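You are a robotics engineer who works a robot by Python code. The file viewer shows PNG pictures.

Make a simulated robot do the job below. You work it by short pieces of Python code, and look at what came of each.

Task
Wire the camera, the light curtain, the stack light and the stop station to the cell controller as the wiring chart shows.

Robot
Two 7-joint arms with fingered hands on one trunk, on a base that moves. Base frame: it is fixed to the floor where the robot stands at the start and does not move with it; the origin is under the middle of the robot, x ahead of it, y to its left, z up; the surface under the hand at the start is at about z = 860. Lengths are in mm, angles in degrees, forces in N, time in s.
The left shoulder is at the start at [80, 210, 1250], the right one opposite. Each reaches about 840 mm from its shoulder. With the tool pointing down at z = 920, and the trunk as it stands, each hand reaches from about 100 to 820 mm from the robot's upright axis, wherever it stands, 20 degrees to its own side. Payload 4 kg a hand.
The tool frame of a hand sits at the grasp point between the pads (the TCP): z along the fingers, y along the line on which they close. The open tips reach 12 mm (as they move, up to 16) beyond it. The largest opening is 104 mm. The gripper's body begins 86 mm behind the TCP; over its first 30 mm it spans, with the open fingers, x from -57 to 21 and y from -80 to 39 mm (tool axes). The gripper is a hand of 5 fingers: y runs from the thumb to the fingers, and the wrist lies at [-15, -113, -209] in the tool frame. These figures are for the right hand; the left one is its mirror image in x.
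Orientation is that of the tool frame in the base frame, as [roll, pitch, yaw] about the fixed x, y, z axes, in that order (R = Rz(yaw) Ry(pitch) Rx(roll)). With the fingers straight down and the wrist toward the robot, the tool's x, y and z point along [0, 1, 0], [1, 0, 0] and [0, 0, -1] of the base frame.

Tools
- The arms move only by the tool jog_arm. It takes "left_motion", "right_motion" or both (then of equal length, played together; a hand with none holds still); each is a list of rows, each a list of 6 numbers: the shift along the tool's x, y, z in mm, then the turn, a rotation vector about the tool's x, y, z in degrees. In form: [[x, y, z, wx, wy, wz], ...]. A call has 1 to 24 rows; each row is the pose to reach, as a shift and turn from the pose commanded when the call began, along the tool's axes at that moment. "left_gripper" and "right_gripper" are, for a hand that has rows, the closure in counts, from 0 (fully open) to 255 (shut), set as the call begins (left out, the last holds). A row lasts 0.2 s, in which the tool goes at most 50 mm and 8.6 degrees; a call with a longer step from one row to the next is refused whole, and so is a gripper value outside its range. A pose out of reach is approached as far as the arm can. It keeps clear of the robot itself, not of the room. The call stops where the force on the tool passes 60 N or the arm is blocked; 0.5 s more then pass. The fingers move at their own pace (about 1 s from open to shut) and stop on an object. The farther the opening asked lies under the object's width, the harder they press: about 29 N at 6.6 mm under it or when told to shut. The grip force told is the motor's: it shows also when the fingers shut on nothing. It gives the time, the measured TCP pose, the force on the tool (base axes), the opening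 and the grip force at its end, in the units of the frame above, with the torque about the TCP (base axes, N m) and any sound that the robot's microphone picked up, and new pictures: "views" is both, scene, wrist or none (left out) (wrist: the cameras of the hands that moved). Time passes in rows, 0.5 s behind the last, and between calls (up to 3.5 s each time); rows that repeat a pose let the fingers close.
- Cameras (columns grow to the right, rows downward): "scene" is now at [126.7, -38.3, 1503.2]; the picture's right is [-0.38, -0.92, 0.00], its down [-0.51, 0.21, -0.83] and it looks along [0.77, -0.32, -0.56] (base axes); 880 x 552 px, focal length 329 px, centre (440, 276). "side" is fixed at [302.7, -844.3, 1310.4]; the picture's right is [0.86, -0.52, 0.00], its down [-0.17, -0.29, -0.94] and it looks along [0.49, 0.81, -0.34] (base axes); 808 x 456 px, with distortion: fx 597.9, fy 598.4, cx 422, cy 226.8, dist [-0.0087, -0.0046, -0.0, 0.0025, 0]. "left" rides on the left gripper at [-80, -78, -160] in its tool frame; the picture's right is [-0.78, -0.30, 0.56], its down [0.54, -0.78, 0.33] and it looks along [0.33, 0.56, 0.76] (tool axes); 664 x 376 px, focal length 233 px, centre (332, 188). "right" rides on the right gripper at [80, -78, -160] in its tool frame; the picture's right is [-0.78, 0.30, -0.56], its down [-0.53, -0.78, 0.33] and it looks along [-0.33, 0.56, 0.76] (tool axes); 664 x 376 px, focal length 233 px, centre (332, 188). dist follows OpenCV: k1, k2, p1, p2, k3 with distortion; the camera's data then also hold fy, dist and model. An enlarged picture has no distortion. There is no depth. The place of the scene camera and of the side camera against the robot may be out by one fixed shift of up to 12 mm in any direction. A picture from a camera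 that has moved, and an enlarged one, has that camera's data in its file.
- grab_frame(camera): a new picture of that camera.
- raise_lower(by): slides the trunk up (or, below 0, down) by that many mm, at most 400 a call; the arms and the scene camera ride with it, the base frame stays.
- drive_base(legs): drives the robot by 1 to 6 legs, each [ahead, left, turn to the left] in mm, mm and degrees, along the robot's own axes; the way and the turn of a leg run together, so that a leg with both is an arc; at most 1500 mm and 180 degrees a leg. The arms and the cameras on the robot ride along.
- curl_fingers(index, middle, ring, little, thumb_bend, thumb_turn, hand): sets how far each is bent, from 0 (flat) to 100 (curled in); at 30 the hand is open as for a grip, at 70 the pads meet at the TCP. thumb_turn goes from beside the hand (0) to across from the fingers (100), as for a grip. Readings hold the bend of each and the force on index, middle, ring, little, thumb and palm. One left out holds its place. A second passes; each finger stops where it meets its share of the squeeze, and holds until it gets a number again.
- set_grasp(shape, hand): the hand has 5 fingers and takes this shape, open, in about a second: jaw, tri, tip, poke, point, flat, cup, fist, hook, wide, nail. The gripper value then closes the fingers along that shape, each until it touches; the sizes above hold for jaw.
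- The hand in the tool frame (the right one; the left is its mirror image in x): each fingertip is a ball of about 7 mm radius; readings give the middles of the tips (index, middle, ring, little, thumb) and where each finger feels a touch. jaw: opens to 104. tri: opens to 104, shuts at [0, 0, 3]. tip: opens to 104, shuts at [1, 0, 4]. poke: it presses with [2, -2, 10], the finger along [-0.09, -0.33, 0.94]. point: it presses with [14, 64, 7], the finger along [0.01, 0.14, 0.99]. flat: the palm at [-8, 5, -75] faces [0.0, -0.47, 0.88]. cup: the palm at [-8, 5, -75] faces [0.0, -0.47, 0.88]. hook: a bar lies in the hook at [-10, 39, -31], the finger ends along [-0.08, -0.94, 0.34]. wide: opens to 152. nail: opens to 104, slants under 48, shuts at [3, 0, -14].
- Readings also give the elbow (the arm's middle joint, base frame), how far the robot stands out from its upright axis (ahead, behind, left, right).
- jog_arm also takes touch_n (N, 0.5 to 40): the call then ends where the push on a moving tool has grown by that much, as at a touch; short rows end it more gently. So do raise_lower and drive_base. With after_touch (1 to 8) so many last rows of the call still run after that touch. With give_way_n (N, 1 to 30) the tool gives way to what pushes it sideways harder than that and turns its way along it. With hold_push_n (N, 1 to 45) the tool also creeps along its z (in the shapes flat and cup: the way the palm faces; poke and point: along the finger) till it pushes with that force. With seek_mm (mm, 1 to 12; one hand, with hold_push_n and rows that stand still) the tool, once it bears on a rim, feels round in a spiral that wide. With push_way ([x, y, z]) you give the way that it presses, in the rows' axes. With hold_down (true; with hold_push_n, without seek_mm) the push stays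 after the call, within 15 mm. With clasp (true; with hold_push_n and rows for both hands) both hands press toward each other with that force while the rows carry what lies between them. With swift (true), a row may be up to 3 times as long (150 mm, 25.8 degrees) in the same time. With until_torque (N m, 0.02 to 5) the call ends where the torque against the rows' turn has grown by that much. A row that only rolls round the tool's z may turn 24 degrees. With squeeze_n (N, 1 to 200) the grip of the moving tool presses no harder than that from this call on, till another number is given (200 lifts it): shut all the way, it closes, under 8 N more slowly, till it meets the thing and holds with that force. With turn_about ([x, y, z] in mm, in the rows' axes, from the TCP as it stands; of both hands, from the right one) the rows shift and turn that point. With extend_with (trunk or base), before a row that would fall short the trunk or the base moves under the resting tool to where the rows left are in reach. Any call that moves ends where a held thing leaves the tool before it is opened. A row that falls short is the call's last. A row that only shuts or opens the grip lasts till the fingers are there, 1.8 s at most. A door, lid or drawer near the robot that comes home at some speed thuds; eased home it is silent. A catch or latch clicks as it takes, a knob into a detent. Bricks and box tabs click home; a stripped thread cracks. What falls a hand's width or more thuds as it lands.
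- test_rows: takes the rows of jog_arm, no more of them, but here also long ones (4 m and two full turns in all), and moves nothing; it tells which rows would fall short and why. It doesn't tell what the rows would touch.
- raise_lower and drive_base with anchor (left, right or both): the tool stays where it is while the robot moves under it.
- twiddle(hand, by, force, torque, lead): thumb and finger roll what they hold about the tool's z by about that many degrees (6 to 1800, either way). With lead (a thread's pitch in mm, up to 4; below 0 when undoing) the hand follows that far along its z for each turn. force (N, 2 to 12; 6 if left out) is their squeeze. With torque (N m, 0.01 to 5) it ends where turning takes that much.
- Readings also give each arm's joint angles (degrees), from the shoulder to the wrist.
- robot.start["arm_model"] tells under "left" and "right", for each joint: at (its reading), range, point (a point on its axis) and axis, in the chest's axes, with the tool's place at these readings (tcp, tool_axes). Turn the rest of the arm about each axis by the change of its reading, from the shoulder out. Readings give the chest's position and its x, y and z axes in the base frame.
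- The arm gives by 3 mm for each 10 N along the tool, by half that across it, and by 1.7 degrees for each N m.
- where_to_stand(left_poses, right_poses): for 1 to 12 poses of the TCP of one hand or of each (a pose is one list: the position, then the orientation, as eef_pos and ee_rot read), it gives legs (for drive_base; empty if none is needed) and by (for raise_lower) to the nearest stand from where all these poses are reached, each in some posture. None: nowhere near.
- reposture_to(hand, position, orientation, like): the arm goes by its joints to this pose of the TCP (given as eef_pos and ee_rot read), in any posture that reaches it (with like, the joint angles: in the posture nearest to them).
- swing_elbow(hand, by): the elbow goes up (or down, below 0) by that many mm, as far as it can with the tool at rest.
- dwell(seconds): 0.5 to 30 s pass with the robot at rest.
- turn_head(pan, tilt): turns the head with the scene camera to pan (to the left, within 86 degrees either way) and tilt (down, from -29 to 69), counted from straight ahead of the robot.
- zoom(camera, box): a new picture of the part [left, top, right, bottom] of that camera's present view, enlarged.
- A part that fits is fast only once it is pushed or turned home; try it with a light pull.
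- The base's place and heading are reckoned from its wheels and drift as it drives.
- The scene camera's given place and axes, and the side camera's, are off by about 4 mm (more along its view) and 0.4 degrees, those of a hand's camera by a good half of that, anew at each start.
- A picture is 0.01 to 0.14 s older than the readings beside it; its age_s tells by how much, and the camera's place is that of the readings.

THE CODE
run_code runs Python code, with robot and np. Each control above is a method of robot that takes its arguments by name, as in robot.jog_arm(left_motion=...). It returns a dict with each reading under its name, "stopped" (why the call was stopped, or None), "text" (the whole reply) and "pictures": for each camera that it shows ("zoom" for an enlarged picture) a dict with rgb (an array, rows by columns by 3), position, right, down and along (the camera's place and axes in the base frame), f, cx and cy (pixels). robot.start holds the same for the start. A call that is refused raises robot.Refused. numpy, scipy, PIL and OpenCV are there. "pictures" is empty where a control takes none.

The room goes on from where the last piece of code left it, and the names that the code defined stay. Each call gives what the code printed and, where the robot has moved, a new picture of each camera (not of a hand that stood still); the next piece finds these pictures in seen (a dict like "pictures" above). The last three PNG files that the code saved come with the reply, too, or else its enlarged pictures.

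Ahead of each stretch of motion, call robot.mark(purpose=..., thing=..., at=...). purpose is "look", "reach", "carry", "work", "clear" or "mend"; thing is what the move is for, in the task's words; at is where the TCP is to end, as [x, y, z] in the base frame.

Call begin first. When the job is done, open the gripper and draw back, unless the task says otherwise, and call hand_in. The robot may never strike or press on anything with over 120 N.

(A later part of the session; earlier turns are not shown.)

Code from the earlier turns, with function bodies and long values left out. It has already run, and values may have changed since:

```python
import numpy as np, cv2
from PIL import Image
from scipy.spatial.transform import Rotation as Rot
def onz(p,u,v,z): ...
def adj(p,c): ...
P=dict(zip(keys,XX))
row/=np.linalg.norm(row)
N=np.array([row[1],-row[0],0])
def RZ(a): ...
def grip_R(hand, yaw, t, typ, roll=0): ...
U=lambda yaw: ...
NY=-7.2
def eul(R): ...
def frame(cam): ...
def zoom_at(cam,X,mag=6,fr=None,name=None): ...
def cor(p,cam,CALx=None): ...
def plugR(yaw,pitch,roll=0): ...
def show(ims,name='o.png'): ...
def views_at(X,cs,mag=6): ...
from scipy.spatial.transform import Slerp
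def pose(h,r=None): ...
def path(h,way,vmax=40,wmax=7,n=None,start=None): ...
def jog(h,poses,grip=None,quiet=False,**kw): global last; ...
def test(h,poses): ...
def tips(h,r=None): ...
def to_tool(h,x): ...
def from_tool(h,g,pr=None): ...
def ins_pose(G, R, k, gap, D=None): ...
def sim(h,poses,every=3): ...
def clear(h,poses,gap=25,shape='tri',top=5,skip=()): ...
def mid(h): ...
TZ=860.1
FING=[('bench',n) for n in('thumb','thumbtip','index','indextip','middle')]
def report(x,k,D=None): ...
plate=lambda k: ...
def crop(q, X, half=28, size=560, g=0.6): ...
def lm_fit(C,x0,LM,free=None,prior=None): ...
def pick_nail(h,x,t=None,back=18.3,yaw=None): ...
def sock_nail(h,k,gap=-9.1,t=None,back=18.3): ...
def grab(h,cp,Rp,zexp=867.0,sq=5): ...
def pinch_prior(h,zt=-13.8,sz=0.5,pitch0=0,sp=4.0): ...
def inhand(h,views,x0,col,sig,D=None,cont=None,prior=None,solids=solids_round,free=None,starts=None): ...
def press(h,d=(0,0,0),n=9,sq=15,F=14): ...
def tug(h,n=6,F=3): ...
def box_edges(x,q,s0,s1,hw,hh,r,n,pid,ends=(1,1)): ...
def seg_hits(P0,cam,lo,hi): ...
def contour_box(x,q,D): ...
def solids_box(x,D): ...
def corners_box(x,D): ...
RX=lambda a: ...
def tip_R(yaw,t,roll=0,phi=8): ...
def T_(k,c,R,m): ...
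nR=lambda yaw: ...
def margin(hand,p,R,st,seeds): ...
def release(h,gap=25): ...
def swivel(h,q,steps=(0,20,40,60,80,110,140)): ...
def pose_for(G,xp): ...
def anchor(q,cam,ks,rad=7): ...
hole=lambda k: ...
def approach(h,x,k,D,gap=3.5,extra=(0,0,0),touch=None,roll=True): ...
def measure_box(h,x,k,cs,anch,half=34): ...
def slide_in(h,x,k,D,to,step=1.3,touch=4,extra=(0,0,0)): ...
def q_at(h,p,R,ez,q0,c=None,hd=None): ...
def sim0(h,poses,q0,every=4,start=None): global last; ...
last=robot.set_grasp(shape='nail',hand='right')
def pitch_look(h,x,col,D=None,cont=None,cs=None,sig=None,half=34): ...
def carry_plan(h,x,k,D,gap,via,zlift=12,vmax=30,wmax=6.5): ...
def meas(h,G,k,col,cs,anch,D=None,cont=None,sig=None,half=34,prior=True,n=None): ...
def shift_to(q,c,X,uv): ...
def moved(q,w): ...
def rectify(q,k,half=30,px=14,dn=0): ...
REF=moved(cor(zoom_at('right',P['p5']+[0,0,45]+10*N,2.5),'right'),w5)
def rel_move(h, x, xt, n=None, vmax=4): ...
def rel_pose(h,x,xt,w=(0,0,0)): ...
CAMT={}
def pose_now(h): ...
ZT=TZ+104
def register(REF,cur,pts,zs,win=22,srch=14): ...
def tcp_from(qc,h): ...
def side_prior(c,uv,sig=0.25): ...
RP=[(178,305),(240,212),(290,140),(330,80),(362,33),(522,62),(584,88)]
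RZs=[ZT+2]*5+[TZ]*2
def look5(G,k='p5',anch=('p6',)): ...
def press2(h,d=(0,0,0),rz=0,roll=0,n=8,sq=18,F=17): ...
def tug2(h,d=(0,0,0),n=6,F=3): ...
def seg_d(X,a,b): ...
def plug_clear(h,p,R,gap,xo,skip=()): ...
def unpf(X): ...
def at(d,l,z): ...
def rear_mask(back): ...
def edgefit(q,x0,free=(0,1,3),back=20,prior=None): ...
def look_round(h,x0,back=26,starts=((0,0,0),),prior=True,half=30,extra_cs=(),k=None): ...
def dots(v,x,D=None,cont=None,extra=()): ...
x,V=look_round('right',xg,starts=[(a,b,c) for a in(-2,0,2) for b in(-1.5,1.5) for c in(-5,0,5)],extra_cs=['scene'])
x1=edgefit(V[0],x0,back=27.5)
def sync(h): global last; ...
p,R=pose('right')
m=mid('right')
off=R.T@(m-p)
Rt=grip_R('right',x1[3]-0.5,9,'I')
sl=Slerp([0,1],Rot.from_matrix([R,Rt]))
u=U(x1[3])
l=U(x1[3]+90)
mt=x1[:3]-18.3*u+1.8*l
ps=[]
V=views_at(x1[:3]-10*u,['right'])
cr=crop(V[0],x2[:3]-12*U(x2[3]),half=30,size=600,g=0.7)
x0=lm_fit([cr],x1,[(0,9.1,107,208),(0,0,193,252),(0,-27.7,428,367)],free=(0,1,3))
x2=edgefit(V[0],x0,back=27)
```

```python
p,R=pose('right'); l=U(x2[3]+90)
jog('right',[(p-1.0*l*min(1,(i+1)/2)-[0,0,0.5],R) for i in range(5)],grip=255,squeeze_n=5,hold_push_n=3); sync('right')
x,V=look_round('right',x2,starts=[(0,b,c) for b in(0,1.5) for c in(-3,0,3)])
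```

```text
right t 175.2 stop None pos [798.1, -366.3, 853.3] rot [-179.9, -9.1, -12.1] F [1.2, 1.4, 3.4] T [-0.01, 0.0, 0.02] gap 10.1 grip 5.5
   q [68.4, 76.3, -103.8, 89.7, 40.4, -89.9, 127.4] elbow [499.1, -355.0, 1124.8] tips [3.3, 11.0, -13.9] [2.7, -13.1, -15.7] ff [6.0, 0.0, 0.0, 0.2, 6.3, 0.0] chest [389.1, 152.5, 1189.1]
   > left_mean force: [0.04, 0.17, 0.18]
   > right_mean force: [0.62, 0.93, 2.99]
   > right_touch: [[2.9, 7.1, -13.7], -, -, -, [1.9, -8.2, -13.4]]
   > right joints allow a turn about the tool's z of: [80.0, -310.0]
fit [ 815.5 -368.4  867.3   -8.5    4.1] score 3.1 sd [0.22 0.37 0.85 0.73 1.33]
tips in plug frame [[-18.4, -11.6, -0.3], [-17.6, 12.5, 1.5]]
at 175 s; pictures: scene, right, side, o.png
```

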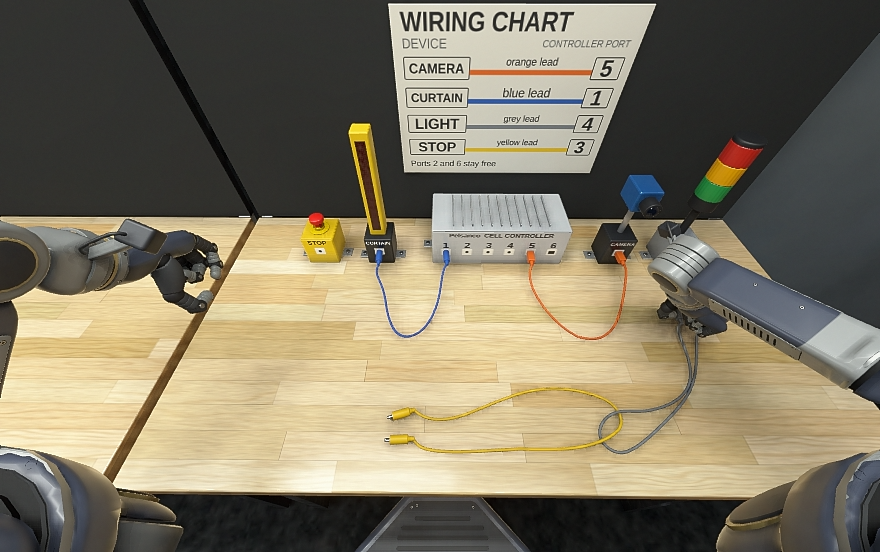

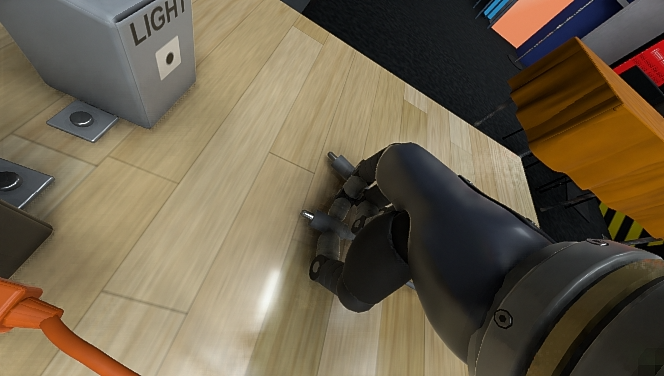

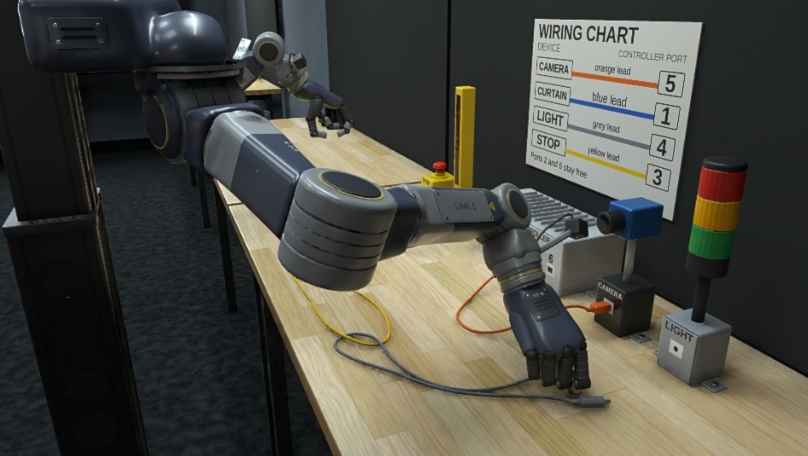

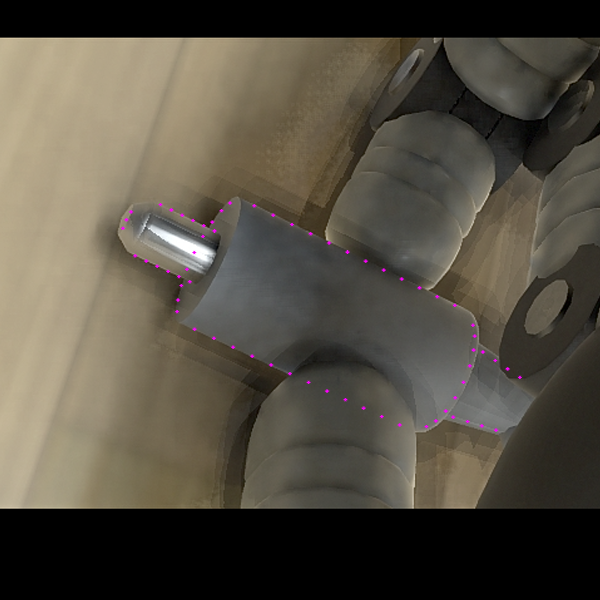

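```python
xg=x.copy(); xg[4]=0.5; G=to_tool('right',xg)
p,R=pose('right'); Re=RZ(NY-xg[3])@R; Re=Rot.from_rotvec(np.radians(-2)*row).as_matrix()@Re; print(eul(Re))
pe=ins_pose(G,Re,'p4',32); sl=Slerp([0,1],Rot.from_matrix([R,Re]))
ps=[(p+[0,0,3],R),(p+[0,0,10],R)]
way=[(at(-158,-315,886),sl(0.2).as_matrix()),(at(-160,-180,898),sl(0.5).as_matrix()),(at(-122,-66,894),sl(0.9).as_matrix()),(pe,Re)]
ps+=path('right',way,vmax=28,wmax=5,start=ps[-1]); print(len(ps)); clear('right',ps,12,'nail',skip=FING,top=3)
pin=ins_pose(G,Re,'p4',-9.1)
sim('right',ps+[(pin,Re)],4); test('right',ps+[(pin,Re)])
for ez in (1170,1200):
    q0,e,el=q_at('right',*pose('right'),ez,last['right_joint angles']); print(ez); sim0('right',ps+[(pin,Re)],q0,6)
```

```text
[-179.63698821  -11.15193275  -11.08995062]
18
clear: [(20.7, 0, 'camhead', 'camera'), (45.8, 17, 'ctrl', 'thumb'), (50.3, 17, 'ctrl', 'thumbtip')]
0 [  68.   76. -104.   89.   41.  -90.  127.] err 0.0 elbow [ 500. -352. 1124.] wrist [ 774. -246. 1059.]
4 [  67.   78. -101.   98.   43.  -98.  132.] err 0.0 elbow [ 503. -353. 1131.] wrist [ 759. -201. 1088.]
8 [  51.   74.  -97.  104.   46. -113.  147.] err 0.0 elbow [ 576. -321. 1112.] wrist [ 766.  -88. 1101.]
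12 [  28.   78.  -98.   95.   57. -115.  163.] err 1.6 elbow [ 670. -250. 1132.] wrist [ 794.   22. 1100.]
16 [  13.   79.  -97.   70.   57. -109.  155.] err 0.0 elbow [ 712. -182. 1137.] wrist [ 878.   64. 1088.]
18 [   7.   80.  -97.   56.   56. -104.  147.] err 0.0 elbow [ 722. -157. 1142.] wrist [ 924.   59. 1087.]
every row is in reach
right fingertips at the last pose, as now bent (base frame): [[956.0, -74.0, 897.0], [940.0, -57.0, 938.0], [923.0, -50.0, 941.0], [911.0, -48.0, 944.0], [960.0, -50.0, 899.0]]
1170
0 [  65.   85. -112.   89.   50.  -83.  133.] err 0.0 elbow [ 517. -355. 1172.] wrist [ 774. -246. 1059.]
6 [  58.   87. -108.  103.   54.  -98.  147.] err 0.0 elbow [ 550. -344. 1179.] wrist [ 760. -145. 1097.]
12 [  28.   81. -101.   95.   60. -113.  165.] err 0.0 elbow [ 673. -250. 1146.] wrist [ 794.   22. 1100.]
18 [   7.   81.  -99.   56.   59. -103.  148.] err 0.0 elbow [ 724. -157. 1149.] wrist [ 924.   59. 1087.]
1200
0 [  62.   90. -118.   89.   55.  -79.  137.] err 0.0 elbow [ 531. -351. 1202.] wrist [ 774. -246. 1059.]
6 [  56.   93. -113.  103.   60.  -93.  151.] err 0.0 elbow [ 562. -338. 1215.] wrist [ 760. -145. 1097.]
12 [  26.   87. -106.   95.   67. -107.  168.] err 0.0 elbow [ 681. -245. 1182.] wrist [ 794.   22. 1100.]
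18 [   7.   85. -106.   56.   66. -100.  150.] err 0.0 elbow [ 727. -153. 1170.] wrist [ 924.   59. 1087.]
at 175 s; pictures: scene, side
```

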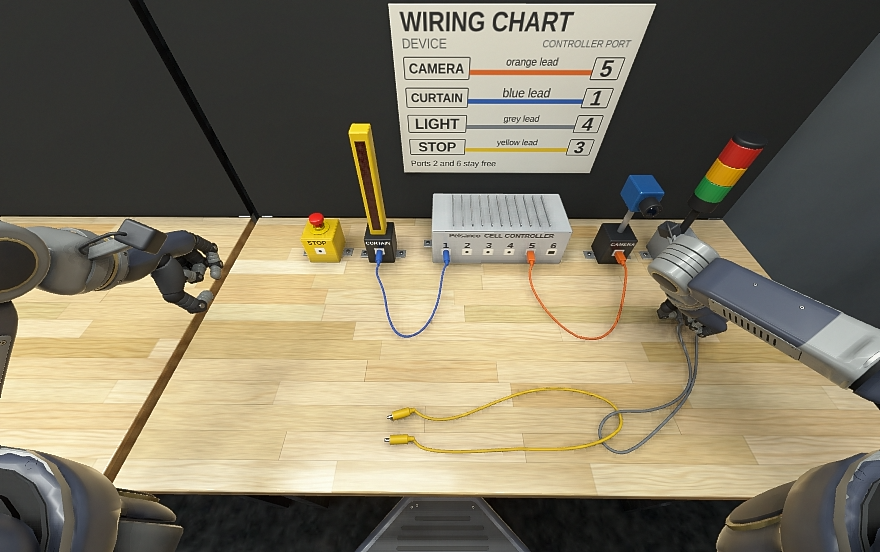

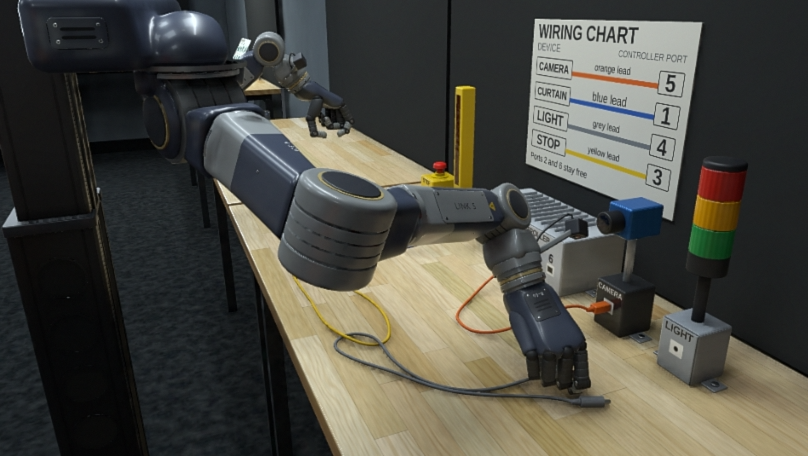

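```python
ps=[(p+[0,0,3],R),(p+[0,0,10],R)]
way=[(at(-156,-315,886),RZ(10)@sl(0.2).as_matrix()),(at(-158,-180,898),RZ(22)@sl(0.5).as_matrix()),(at(-120,-68,894),RZ(12)@sl(0.9).as_matrix()),(pe,Re)]
ps+=path('right',way,vmax=28,wmax=5,start=ps[-1]); print(len(ps)); clear('right',ps,12,'nail',skip=FING,top=3); sim('right',ps,4)
robot.mark(purpose='carry',thing='grey plug to controller port 4',at=[float(v) for v in pin])
jog('right',ps,grip=255,squeeze_n=10); sync('right')
xg=from_tool('right',G)[:5]
x,V=look_round('right',xg,starts=[(0,b,c) for b in(0,) for c in(-4,0,4)],extra_cs=['side'],k='p4',half=45); report(x,'p4')
```

```text
18
clear: [(20.7, 0, 'camhead', 'camera'), (45.8, 17, 'ctrl', 'thumb'), (50.3, 17, 'ctrl', 'thumbtip')]
0 [  68.   76. -104.   89.   41.  -90.  127.] err 0.0 elbow [ 500. -352. 1124.] wrist [ 774. -246. 1059.]
4 [  70.   79. -103.  101.   41.  -93.  126.] err 0.0 elbow [ 489. -357. 1138.] wrist [ 744. -205. 1088.]
8 [  58.   78. -102.  111.   41. -101.  133.] err 0.0 elbow [ 547. -340. 1131.] wrist [ 730. -103. 1101.]
12 [  34.   73.  -96.  102.   44. -114.  146.] err 0.0 elbow [ 646. -267. 1104.] wrist [ 766.    9. 1100.]
16 [  13.   73.  -89.   71.   47. -113.  151.] err 0.0 elbow [ 704. -182. 1105.] wrist [ 876.   64. 1088.]
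17 [  12.   74.  -89.   69.   47. -113.  150.] err 0.0 elbow [ 706. -178. 1105.] wrist [ 883.   64. 1087.]
right t 179.8 stop None pos [915.5, -57.8, 883.8] rot [-179.7, -11.3, -11.2] F [-0.9, 0.0, -0.3] T [0.03, -0.02, 0.02] gap 7.7 grip 10.5
   q [12.9, 76.9, -92.9, 70.7, 52.4, -111.3, 153.6] elbow [714.0, -182.2, 1121.4] tips [3.5, 9.5, -14.7] [2.9, -13.5, -15.2] ff [8.7, 0.1, 0.1, 0.0, 8.9, 0.0] chest [390.4, 152.4, 1187.6]
   > right_touch: [[4.2, 4.6, -12.9], -, -, -, [2.9, -8.3, -15.6]]
   > right joints allow a turn about the tool's z of: [30.0, -130.0]
fit [931.4 -59.4 898.3  -6.8   4.6] score 3.1 sd [0.18 0.34 0.8  0.65 1.13]
tips in plug frame [[-17.0, -10.5, 1.3], [-15.9, 12.5, 1.7]]
tip vs p4 depth -34.3 left -1.4 up -1.2 | yaw 0.5 pitch 4.6
at 180 s; pictures: scene, right, side, o.png
```

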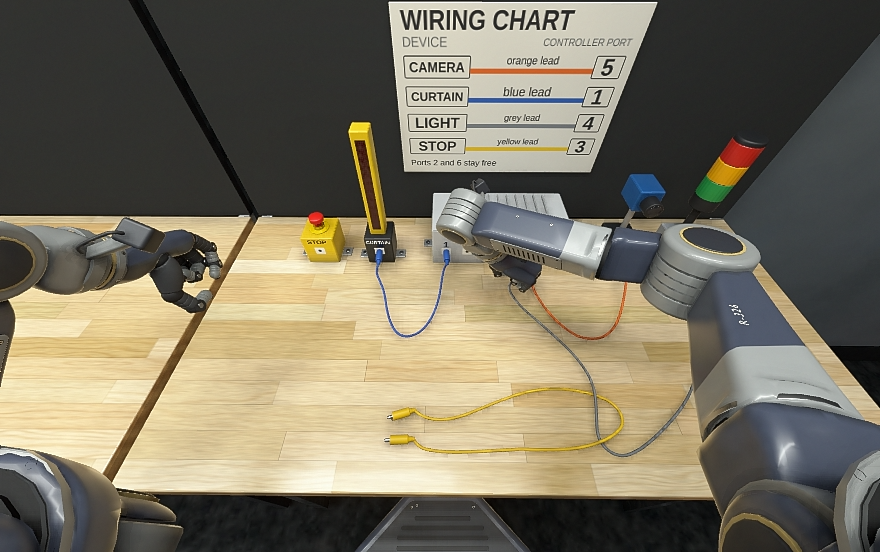

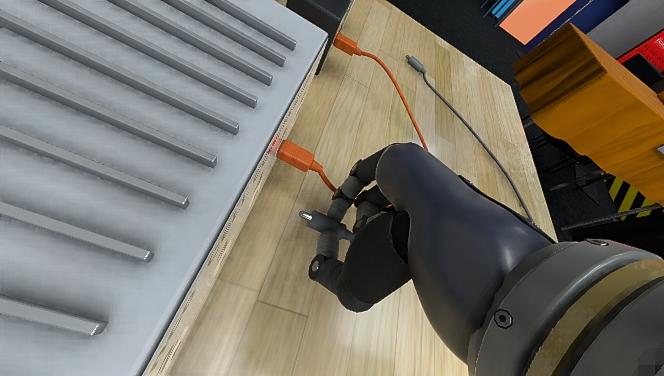

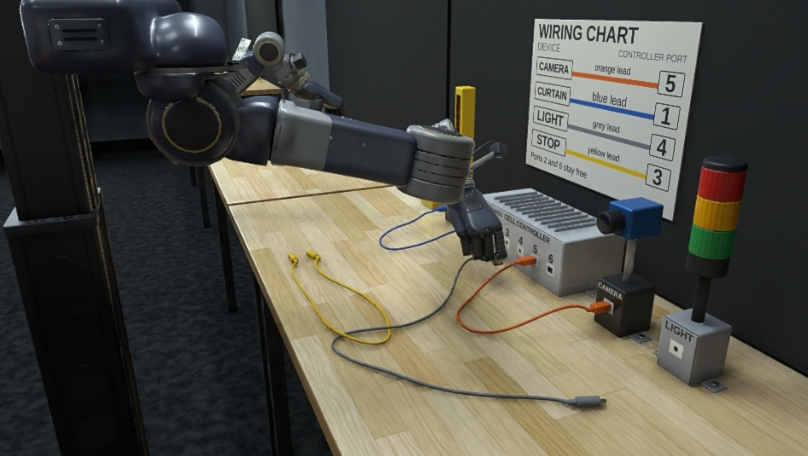

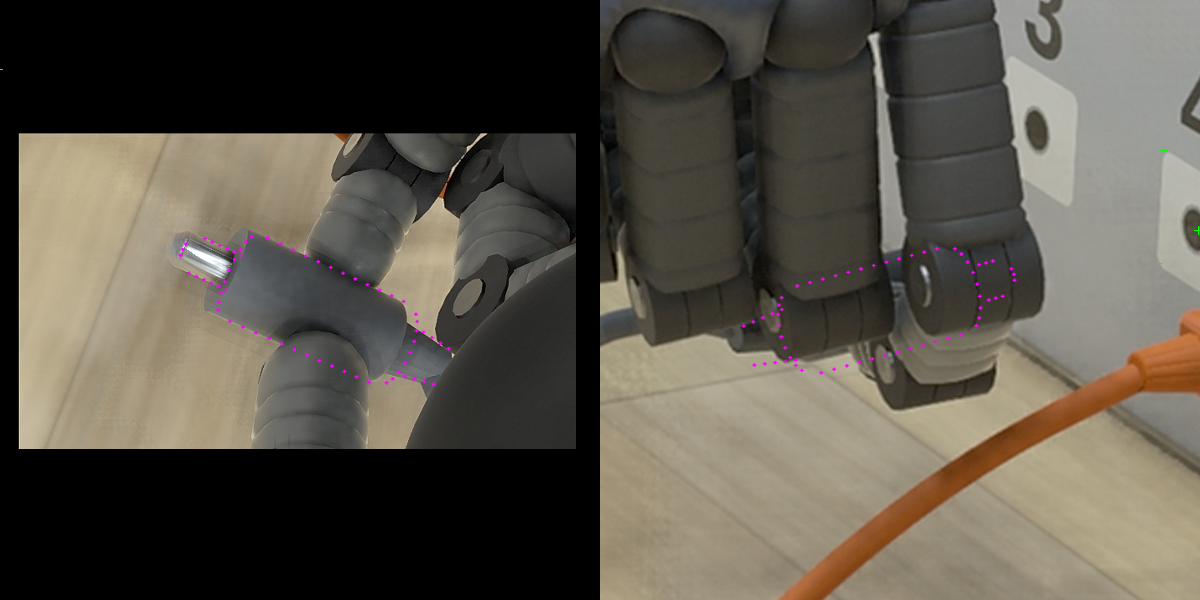

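```python
cur=cor(zoom_at('right',P['p4']+[0,0,45]+0*N-15*row,2.2),'right')
cc=register(REF,cur,RP[:5],RZs[:5],srch=18,win=18)
q6=cor(zoom_at('right',P['p4']+[0,0,4],6),'right')
show([rectify(adj(q6,cc),'p4',half=22),rectify(adj(q6,cc),'p4',half=22,dn=0.4)],'a.png')
x,V=look_round('right',x,starts=[(a,0,c) for a in(1,2,3) for c in(-2,2)],half=26)
qs=anchor(views_at(x[:3]-10*N,['side'])[0],'side',['p4','p3','p6'])
xw=x.copy(); xw[:3]+=cc[:3]; report(xw,'p4')
c=crop(qs,xw[:3]-14*N,half=30,size=900,g=0.55)
Image.fromarray(dots(c,xw)[200:700]).save('b.png')
```

```text
reg [-1.99  0.85  0.6  -0.07  0.03  0.06] res [ 0.  -0.   0.2  0.1 -0.2  0.   0.  -0.1 -0.  -0. ] ncc [0.77 0.83 0.84 0.81 0.48]
fit [933.6 -60.  897.7  -8.4   1.6] score 3.6 sd [0.19 0.39 0.86 1.14 2.36]
tips in plug frame [[-19.1, -10.7, 1.0], [-18.6, 12.3, 1.5]]
anchor side ['p4', 'p6'] [ 0.1   0.19  0.08 -0.03 -0.02 -0.01] [ 0.   0.1 -0.1 -0.2]
tip vs p4 depth -34.1 left -1.4 up -1.7 | yaw -1.0 pitch 1.6
at 180 s; pictures: a.png, o.png, b.png
```

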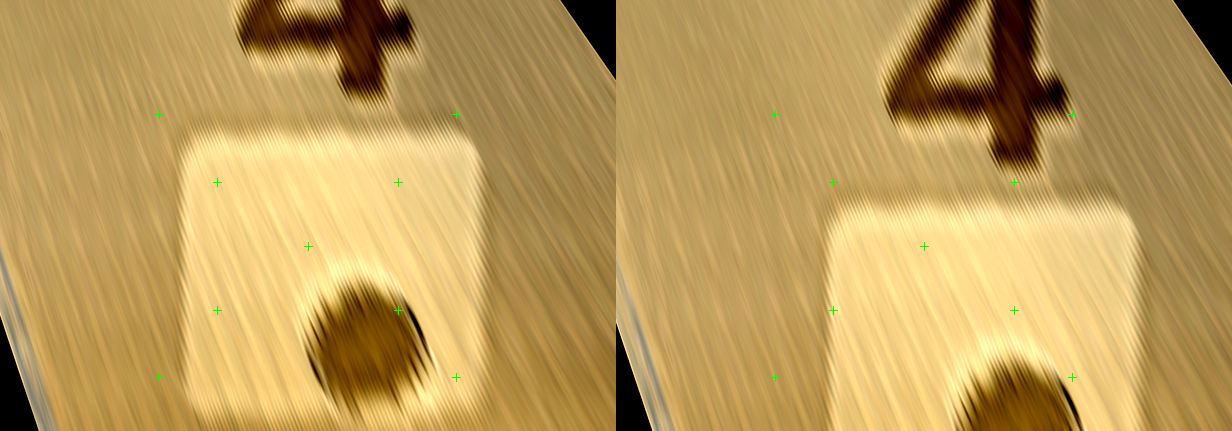

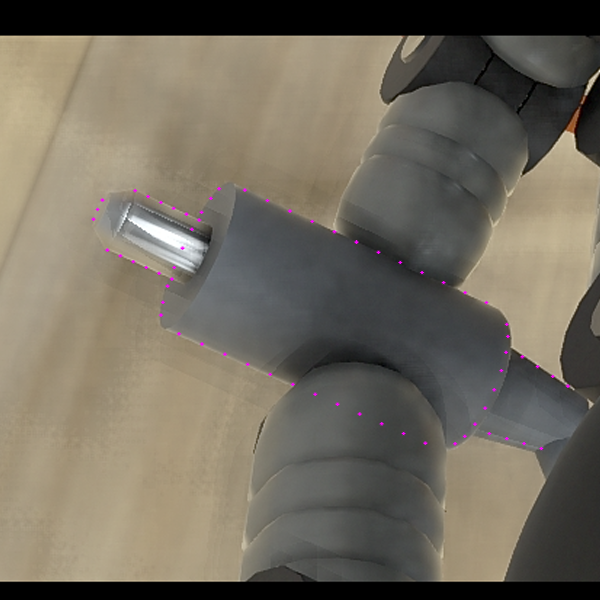

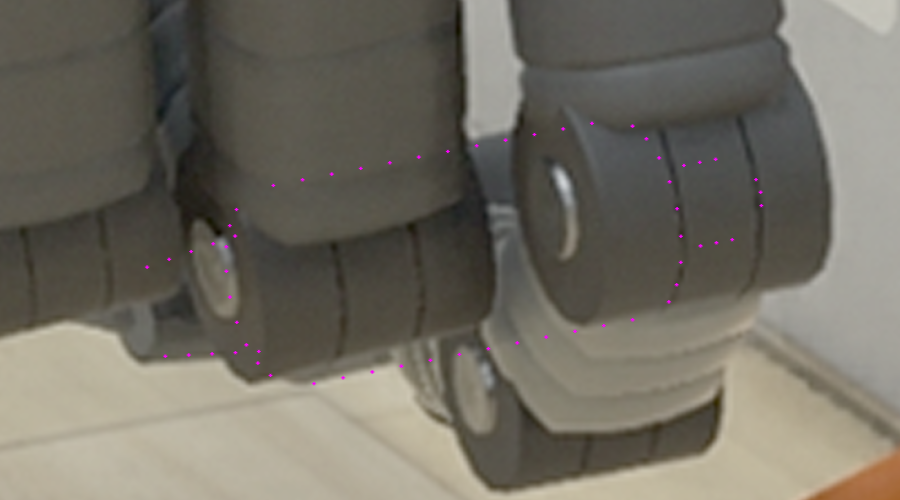

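```python
cc4=cc.copy(); cc4[:3]+=1.0*row-0.15*N
REF2=adj({a:b for a,b in cur.items() if a!='_f'},cc4); Image.fromarray(REF2['rgb']).save('ref.png')
xw=x.copy(); xw[:3]+=cc4[:3]; xw[4]=2.0; report(xw,'p4')
xt=np.r_[P['p4']-(9.1+2.0)*N,NY,0]
pe,Re=rel_pose('right',xw,xt,cc4[:3]); p,R=pose('right'); print(np.round(pe-p,1),np.round(eul(Re),1))
G=(R.T@(x[:3]-p),R.T@plugR(xw[3],xw[4]))
ps=path('right',[(pe-12*N,Re),(pe,Re)],vmax=6,wmax=2); print(len(ps)); clear('right',ps,9,'nail',skip=FING,top=3)
jog('right',ps,touch_n=3); sync('right')
```

```text
tip vs p4 depth -34.2 left -0.4 up -1.6 | yaw -1.0 pitch 2.0 
[31.5 -4.2  2.6] [-179.9   -9.3  -10.1]
8
clear: [(15.1, 7, 'ctrl', 'thumb'), (17.7, 7, 'ctrl', 'index'), (35.4, 3, 'ctrl', 'thumbtip')]
right t 182.0 stop None pos [947.9, -61.2, 885.9] rot [-179.7, -9.1, -10.2] F [-2.9, 0.0, -0.7] T [0.0, -0.01, -0.03] gap 7.7 grip 9.6
   q [9.2, 79.0, -92.7, 60.0, 53.6, -107.8, 145.6] elbow [720.3, -169.6, 1129.2] tips [3.5, 9.5, -14.7] [2.9, -13.5, -15.2] ff [10.4, 0.0, 0.0, 0.0, 9.1, 0.0] chest [390.6, 150.8, 1185.8]
   > right_touch: [[3.8, 5.6, -13.3], -, -, -, [3.6, -8.0, -14.3]]
   > right joints allow a turn about the tool's z of: [50.0, -130.0]
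at 182 s; pictures: scene, right, side, ref.png
```

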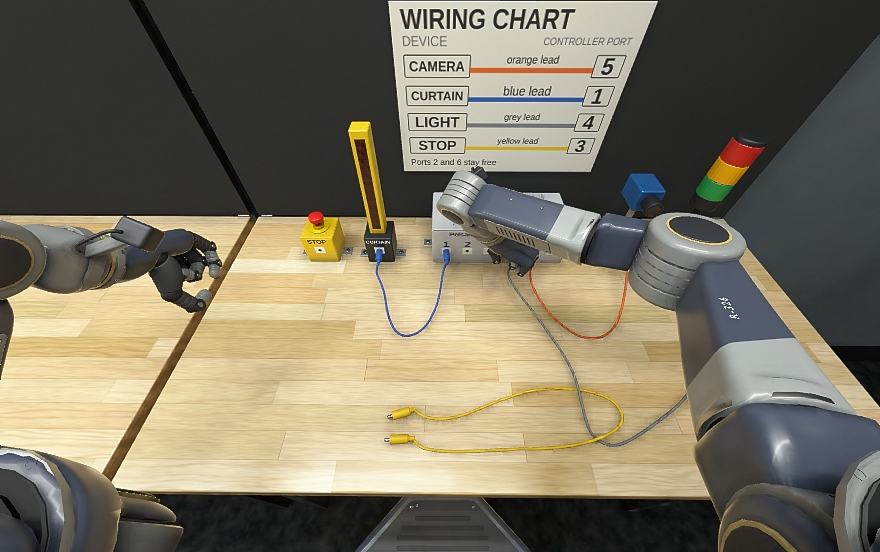

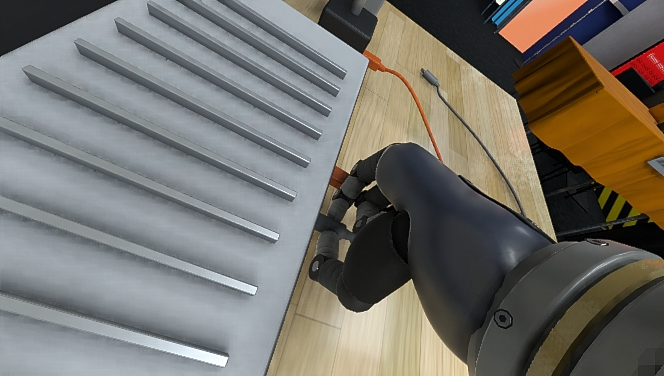

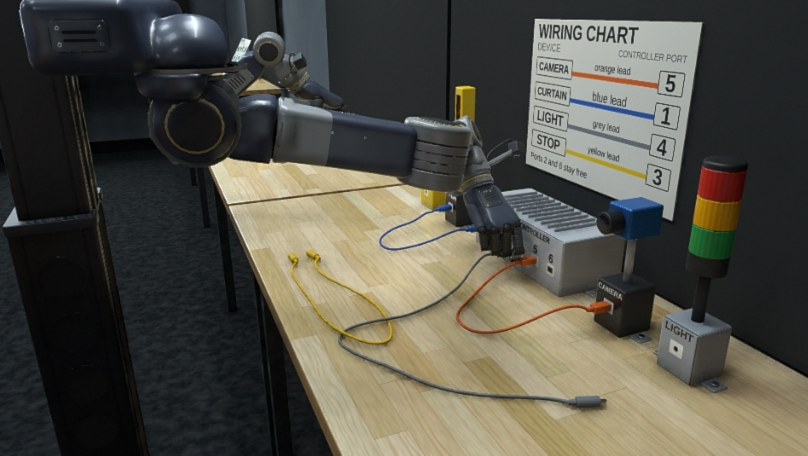

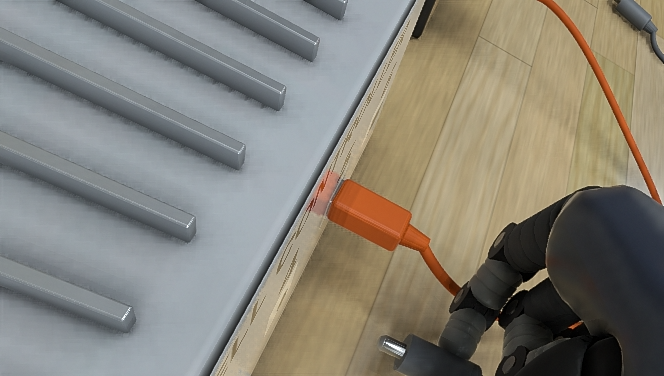

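```python
RP2=[(126,316),(188,225),(238,153),(279,95),(313,46),(481,37),(531,65)]; RZ2=[ZT+2]*5+[TZ]*2
def look4(G,k='p4',REFx=None,RPx=None,RZx=None,anch=('p6',),zc=None):
    REFx=REFx or REF2; RPx=RPx or RP2[:5]; RZx=RZx or RZ2[:5]
    cur=cor(zoom_at('right',P[k]+[0,0,64]+14*N-20*row,2.2),'right'); cc=register(REFx,cur,RPx,RZx,srch=18,win=18)
    p,R=pose('right'); xg=from_tool('right',G,(p+cc[:3],R))[:5]; print('by grip',end=' '); report(xg,k)
    Va=adj(views_at(xg[:3]-12*N,['right'])[0],cc)
    qs=anchor(views_at(P[k]-20*N,['side'])[0],'side',list(anch)); c=crop(qs,P[k]-22*N,half=34,size=800,g=0.55)
    show([dots(crop(Va,xg[:3]-12*N,half=28,size=800,g=0.6),xg,extra=[P[k]])[100:700],dots(c,xg,extra=[P[k]])[100:700]],'b.png')
    return xg,cc,Va,c
xg,cc,Va,c=look4(G)
```

```text
reg [-4.21  0.92 -0.25  0.03  0.03  0.19] res [-0.   0.  -0.  -0.   0.1  0.   0.3  0.2 -0.5 -0.2] ncc [0.38 0.75 0.81 0.84 0.86]
by grip tip vs p4 depth -2.6 left -0.1 up -0.5 | yaw -0.2 pitch -0.1 
anchor side ['p6'] [ 0.03 -0.03  0.01 -0.   -0.01 -0.01] [ 0. -0.]
at 182 s; pictures: b.png
```

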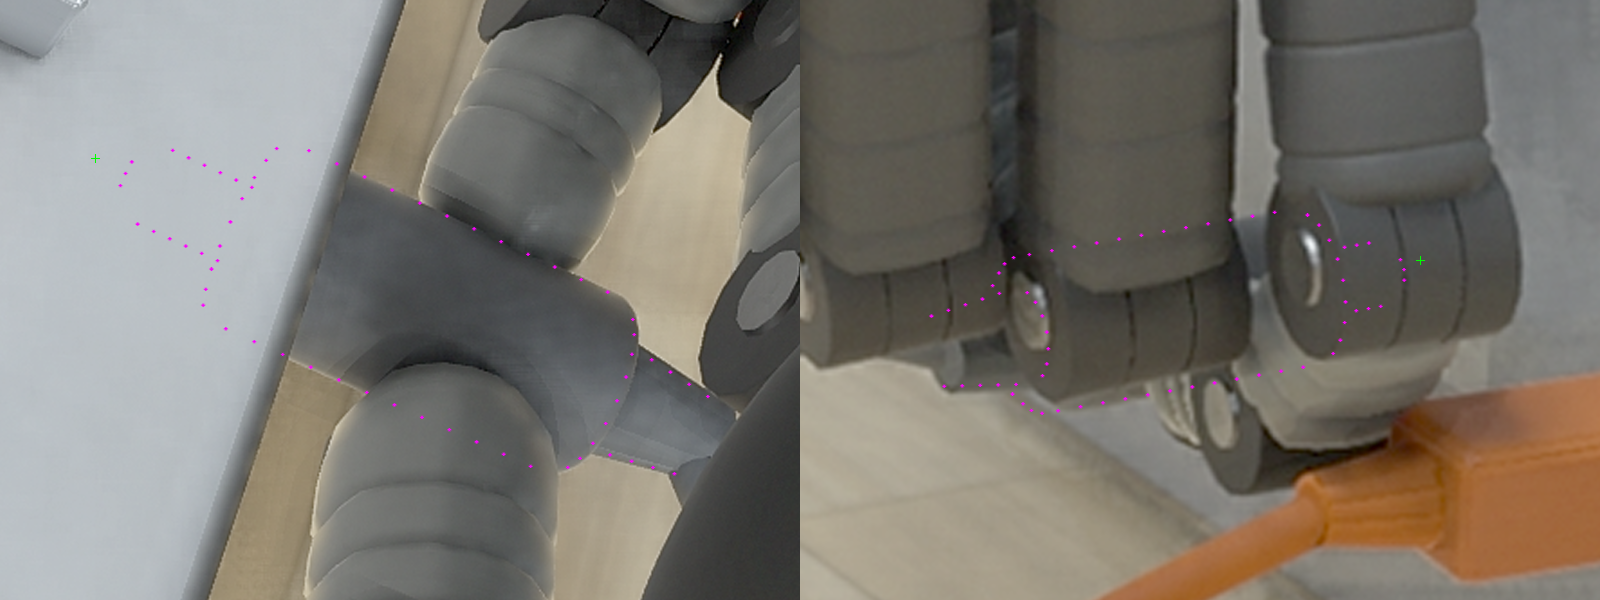

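```python
p,R=pose('right')
robot.mark(purpose='work',thing='grey plug into controller port 4',at=[float(v) for v in p+11.7*N])
ps=[(p+d*N+min(1,d/1.5)*(0.1*row+np.r_[0,0,0.4]),R) for d in np.arange(1.2,10.9,1.2)]
jog('right',ps,touch_n=4); sync('right')
xg,cc,Va,c=look4(G)
```

```text
right t 183.8 stop stopped in row 7 (right hand): the force on the tool changed by as much as was asked; the commanded pose now lies on the row's line, as far along as the tool got pos [951.6, -60.7, 885.2] rot [-179.8, -9.1, -10.1] F [-3.2, 0.5, 0.4] T [0.04, -0.04, -0.01] gap 7.7 grip 10.4
   q [8.6, 78.9, -92.5, 58.7, 53.3, -107.3, 144.8] elbow [723.5, -160.8, 1129.8] tips [3.5, 9.5, -14.7] [2.9, -13.5, -15.2] ff [9.5, 0.0, 0.1, 0.0, 8.7, 0.1] chest [390.5, 150.8, 1185.8]
   > right_touch: [[4.3, 6.4, -12.4], -, -, -, [3.3, -8.1, -14.3]]
   > right joints allow a turn about the tool's z of: [50.0, -130.0]
   > stopped in row 7 (right hand): the force on the tool changed by as much as was asked; the commanded pose now lies on the row's line, as far along as the tool got
reg [-3.29  1.02  0.36  0.02  0.03  0.1 ] res [-0.   0.   0.   0.   0.  -0.   0.4  0.2 -0.5 -0.2] ncc [0.41 0.74 0.8  0.84 0.86]
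by grip tip vs p4 depth 1.7 left 0.3 up -0.9 | yaw -0.0 pitch -0.1 
anchor side ['p6'] [ 0.03 -0.03  0.01 -0.   -0.01 -0.01] [ 0. -0.]
at 184 s; pictures: scene, right, side, b.png
```

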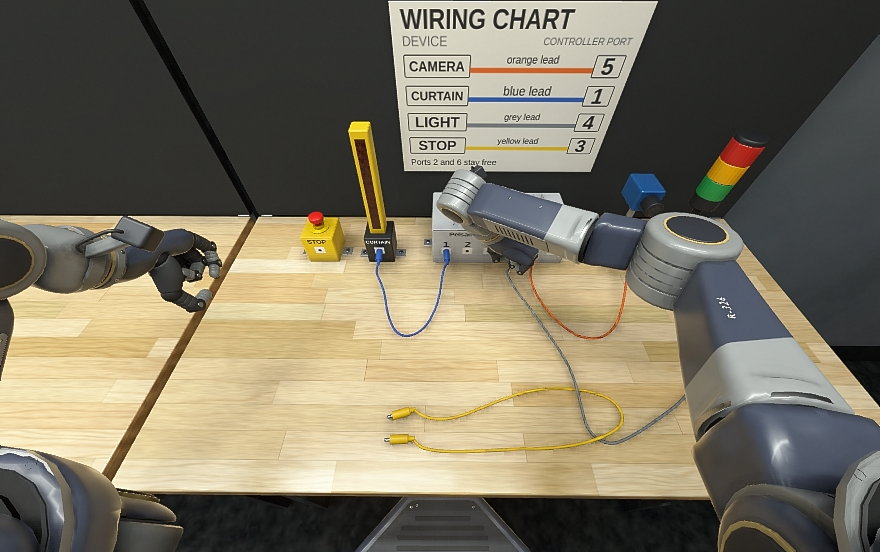

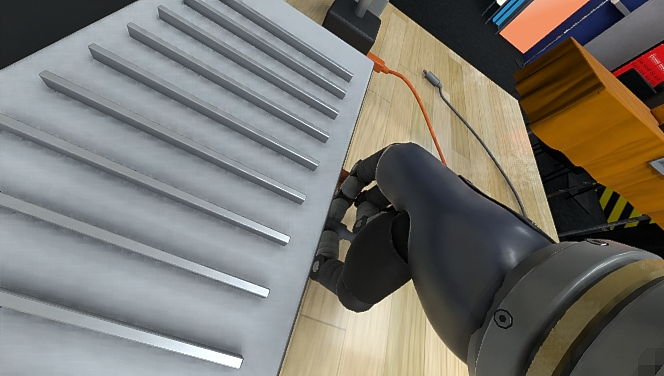

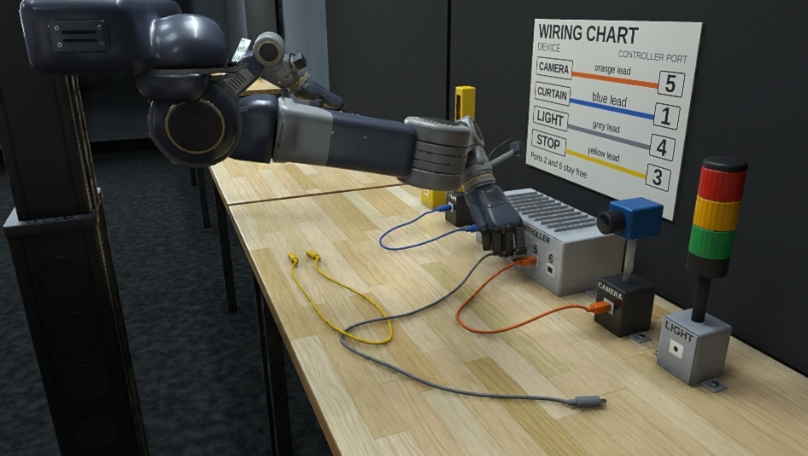

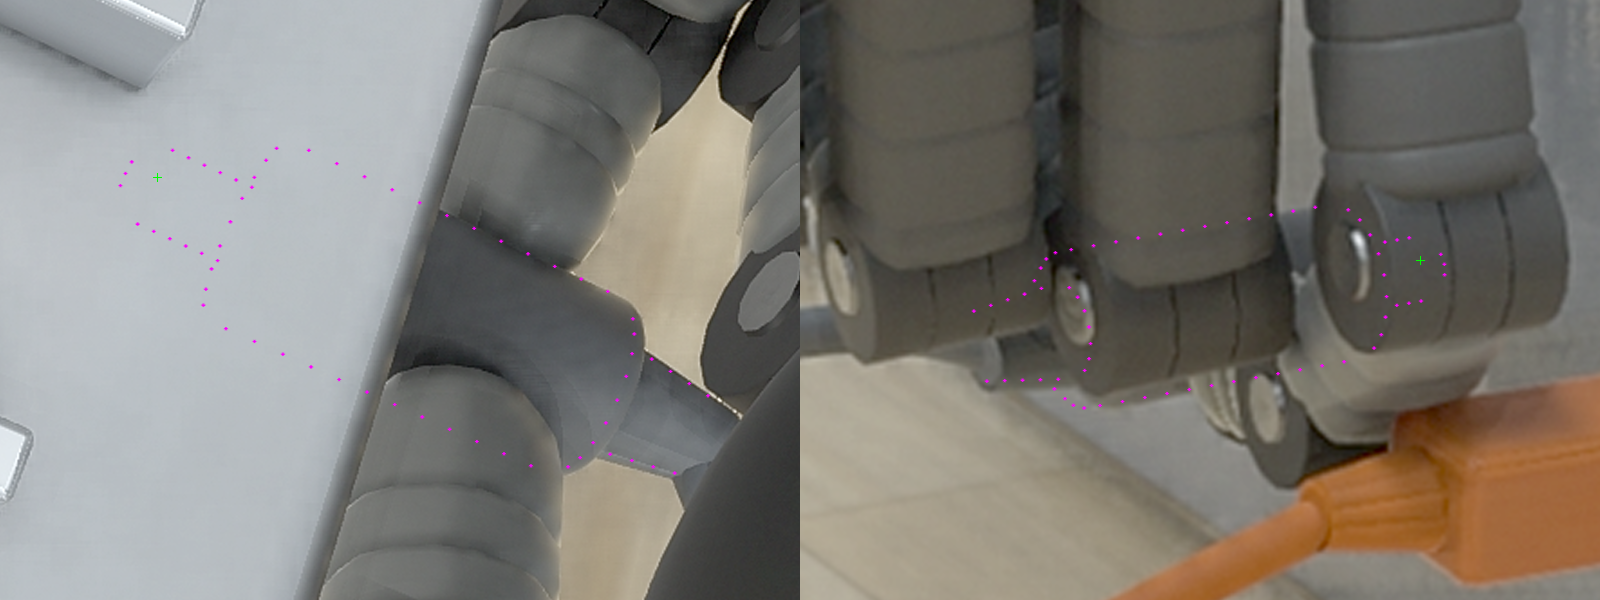

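```python
r=press2('right',d=0.9*row+np.r_[0,0,0.8],rz=3,n=8,sq=16,F=16); sync('right')
xg,cc,Va,c=look4(G)
```

```text
right t 185.9 stop None pos [959.2, -61.8, 886.3] rot [-179.4, -9.3, -13.0] F [-11.9, -0.7, -0.9] T [-0.01, -0.15, 0.0] gap 7.8 grip 15.8
   q [6.5, 78.9, -91.4, 53.9, 53.5, -107.3, 144.9] elbow [725.5, -153.2, 1130.6] tips [3.5, 9.5, -14.7] [1.8, -13.2, -14.9] ff [14.7, 0.0, 0.0, 0.1, 13.2, 0.0] chest [390.2, 152.6, 1185.7]
   > left_mean force: [-0.05, 0.23, -0.05]
   > right_mean force: [-10.53, 1.07, 0.21]
   > right_touch: [[2.9, 6.1, -13.5], -, -, -, [3.7, -6.7, -15.0]]
   > right joints allow a turn about the tool's z of: [60.0, -130.0]
   > heard: snap
advance [8.2 1.  1.1]
reg [-5.19  1.35 -0.43  0.03  0.03 -0.05] res [-0.  0. -0. -0. -0. -0. -0. -0.  0.  0.] ncc [0.06 0.6  0.71 0.77 0.82]
by grip tip vs p4 depth 8.8 left 0.1 up -0.2 | yaw -2.9 pitch 0.2 
anchor side ['p6'] [ 0.03 -0.03  0.   -0.   -0.01 -0.02] [ 0. -0.]
at 186 s; pictures: scene, right, side, b.png
```

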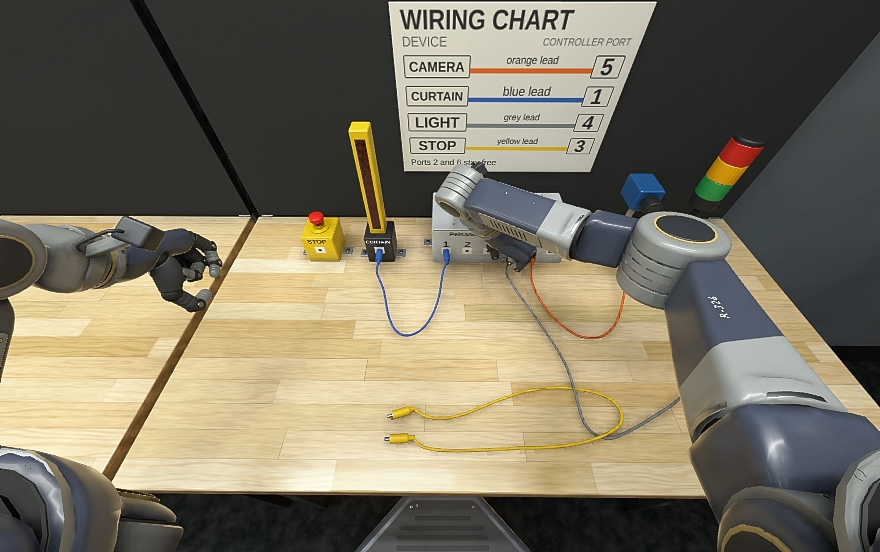

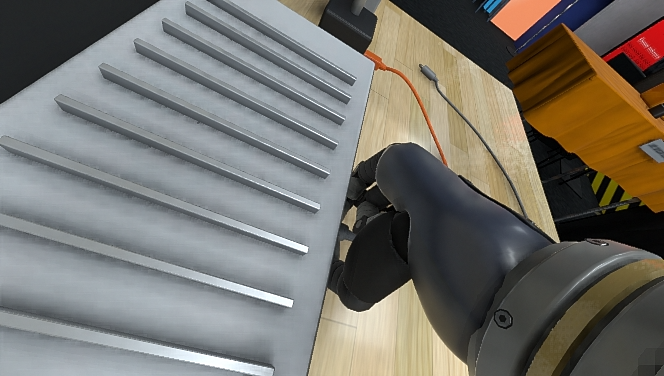

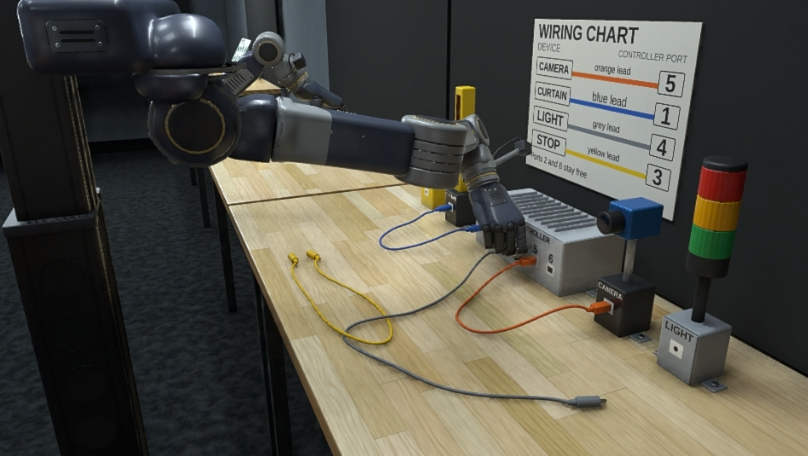

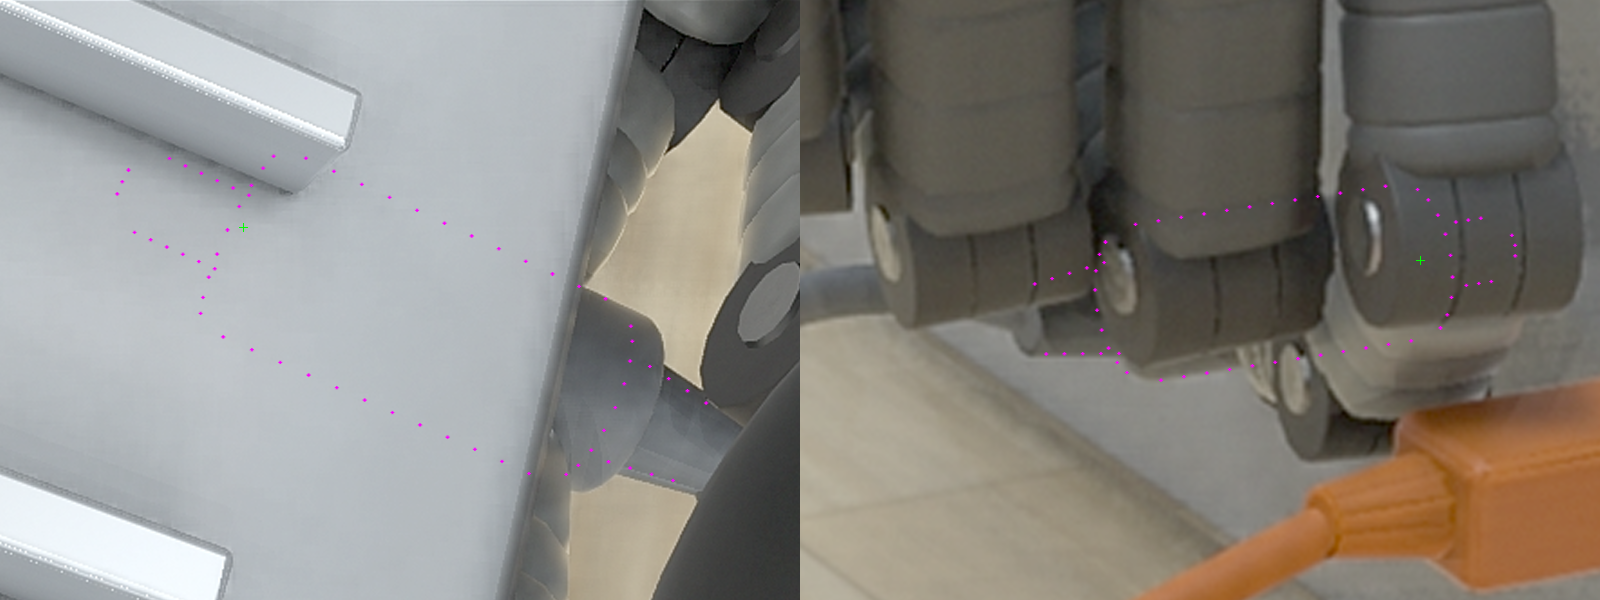

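```python
robot.mark(purpose='work',thing='grey plug in port 4 (light pull)',at=[float(v) for v in pose('right')[0]-2*N])
r=tug2('right',-0.6*row); sync('right')
fs=cor(frame('side'),'side'); a=onz(fs,603,402,866.8); b=onz(fs,577,402,866.8); print(a,b)
g0=np.r_[a[:2]-5*(a-b)[:2]/np.linalg.norm(a-b),866.8,np.degrees(np.arctan2(*(a-b)[1::-1])),0]
V=views_at(g0[:3]-12*U(g0[3]),['side','right'])
CR=[crop(v,g0[:3]-12*U(g0[3]),half=36,size=600,g=0.8) for v in V]
show([dots(c_,g0) for c_ in CR])
```

```text
right t 187.2 stop None pos [955.8, -61.1, 885.7] rot [-179.3, -9.5, -12.8] F [5.3, 0.4, -0.5] T [-0.03, 0.09, 0.04] gap 7.7 grip 16.1
   q [7.7, 78.7, -91.1, 56.4, 53.1, -108.0, 145.9] elbow [723.2, -156.3, 1129.6] tips [4.3, 9.2, -13.5] [3.9, -13.7, -15.0] ff [13.7, 0.0, 0.1, 0.1, 15.8, 0.0] chest [391.9, 152.8, 1185.4]
   > left_mean force: [0.05, 0.02, -0.13]
   > right_mean force: [5.72, 0.57, -0.91]
   > right_touch: [[2.5, 5.1, -13.1], -, -, -, [4.0, -7.9, -13.7]]
   > right joints allow a turn about the tool's z of: [50.0, -130.0]
moved [-4.3  0.  -0.9]
[ 800.09828503 -427.07159854  866.8       ] [ 773.26761042 -410.83670997  866.8       ]
at 187 s; pictures: scene, side, o.png
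```

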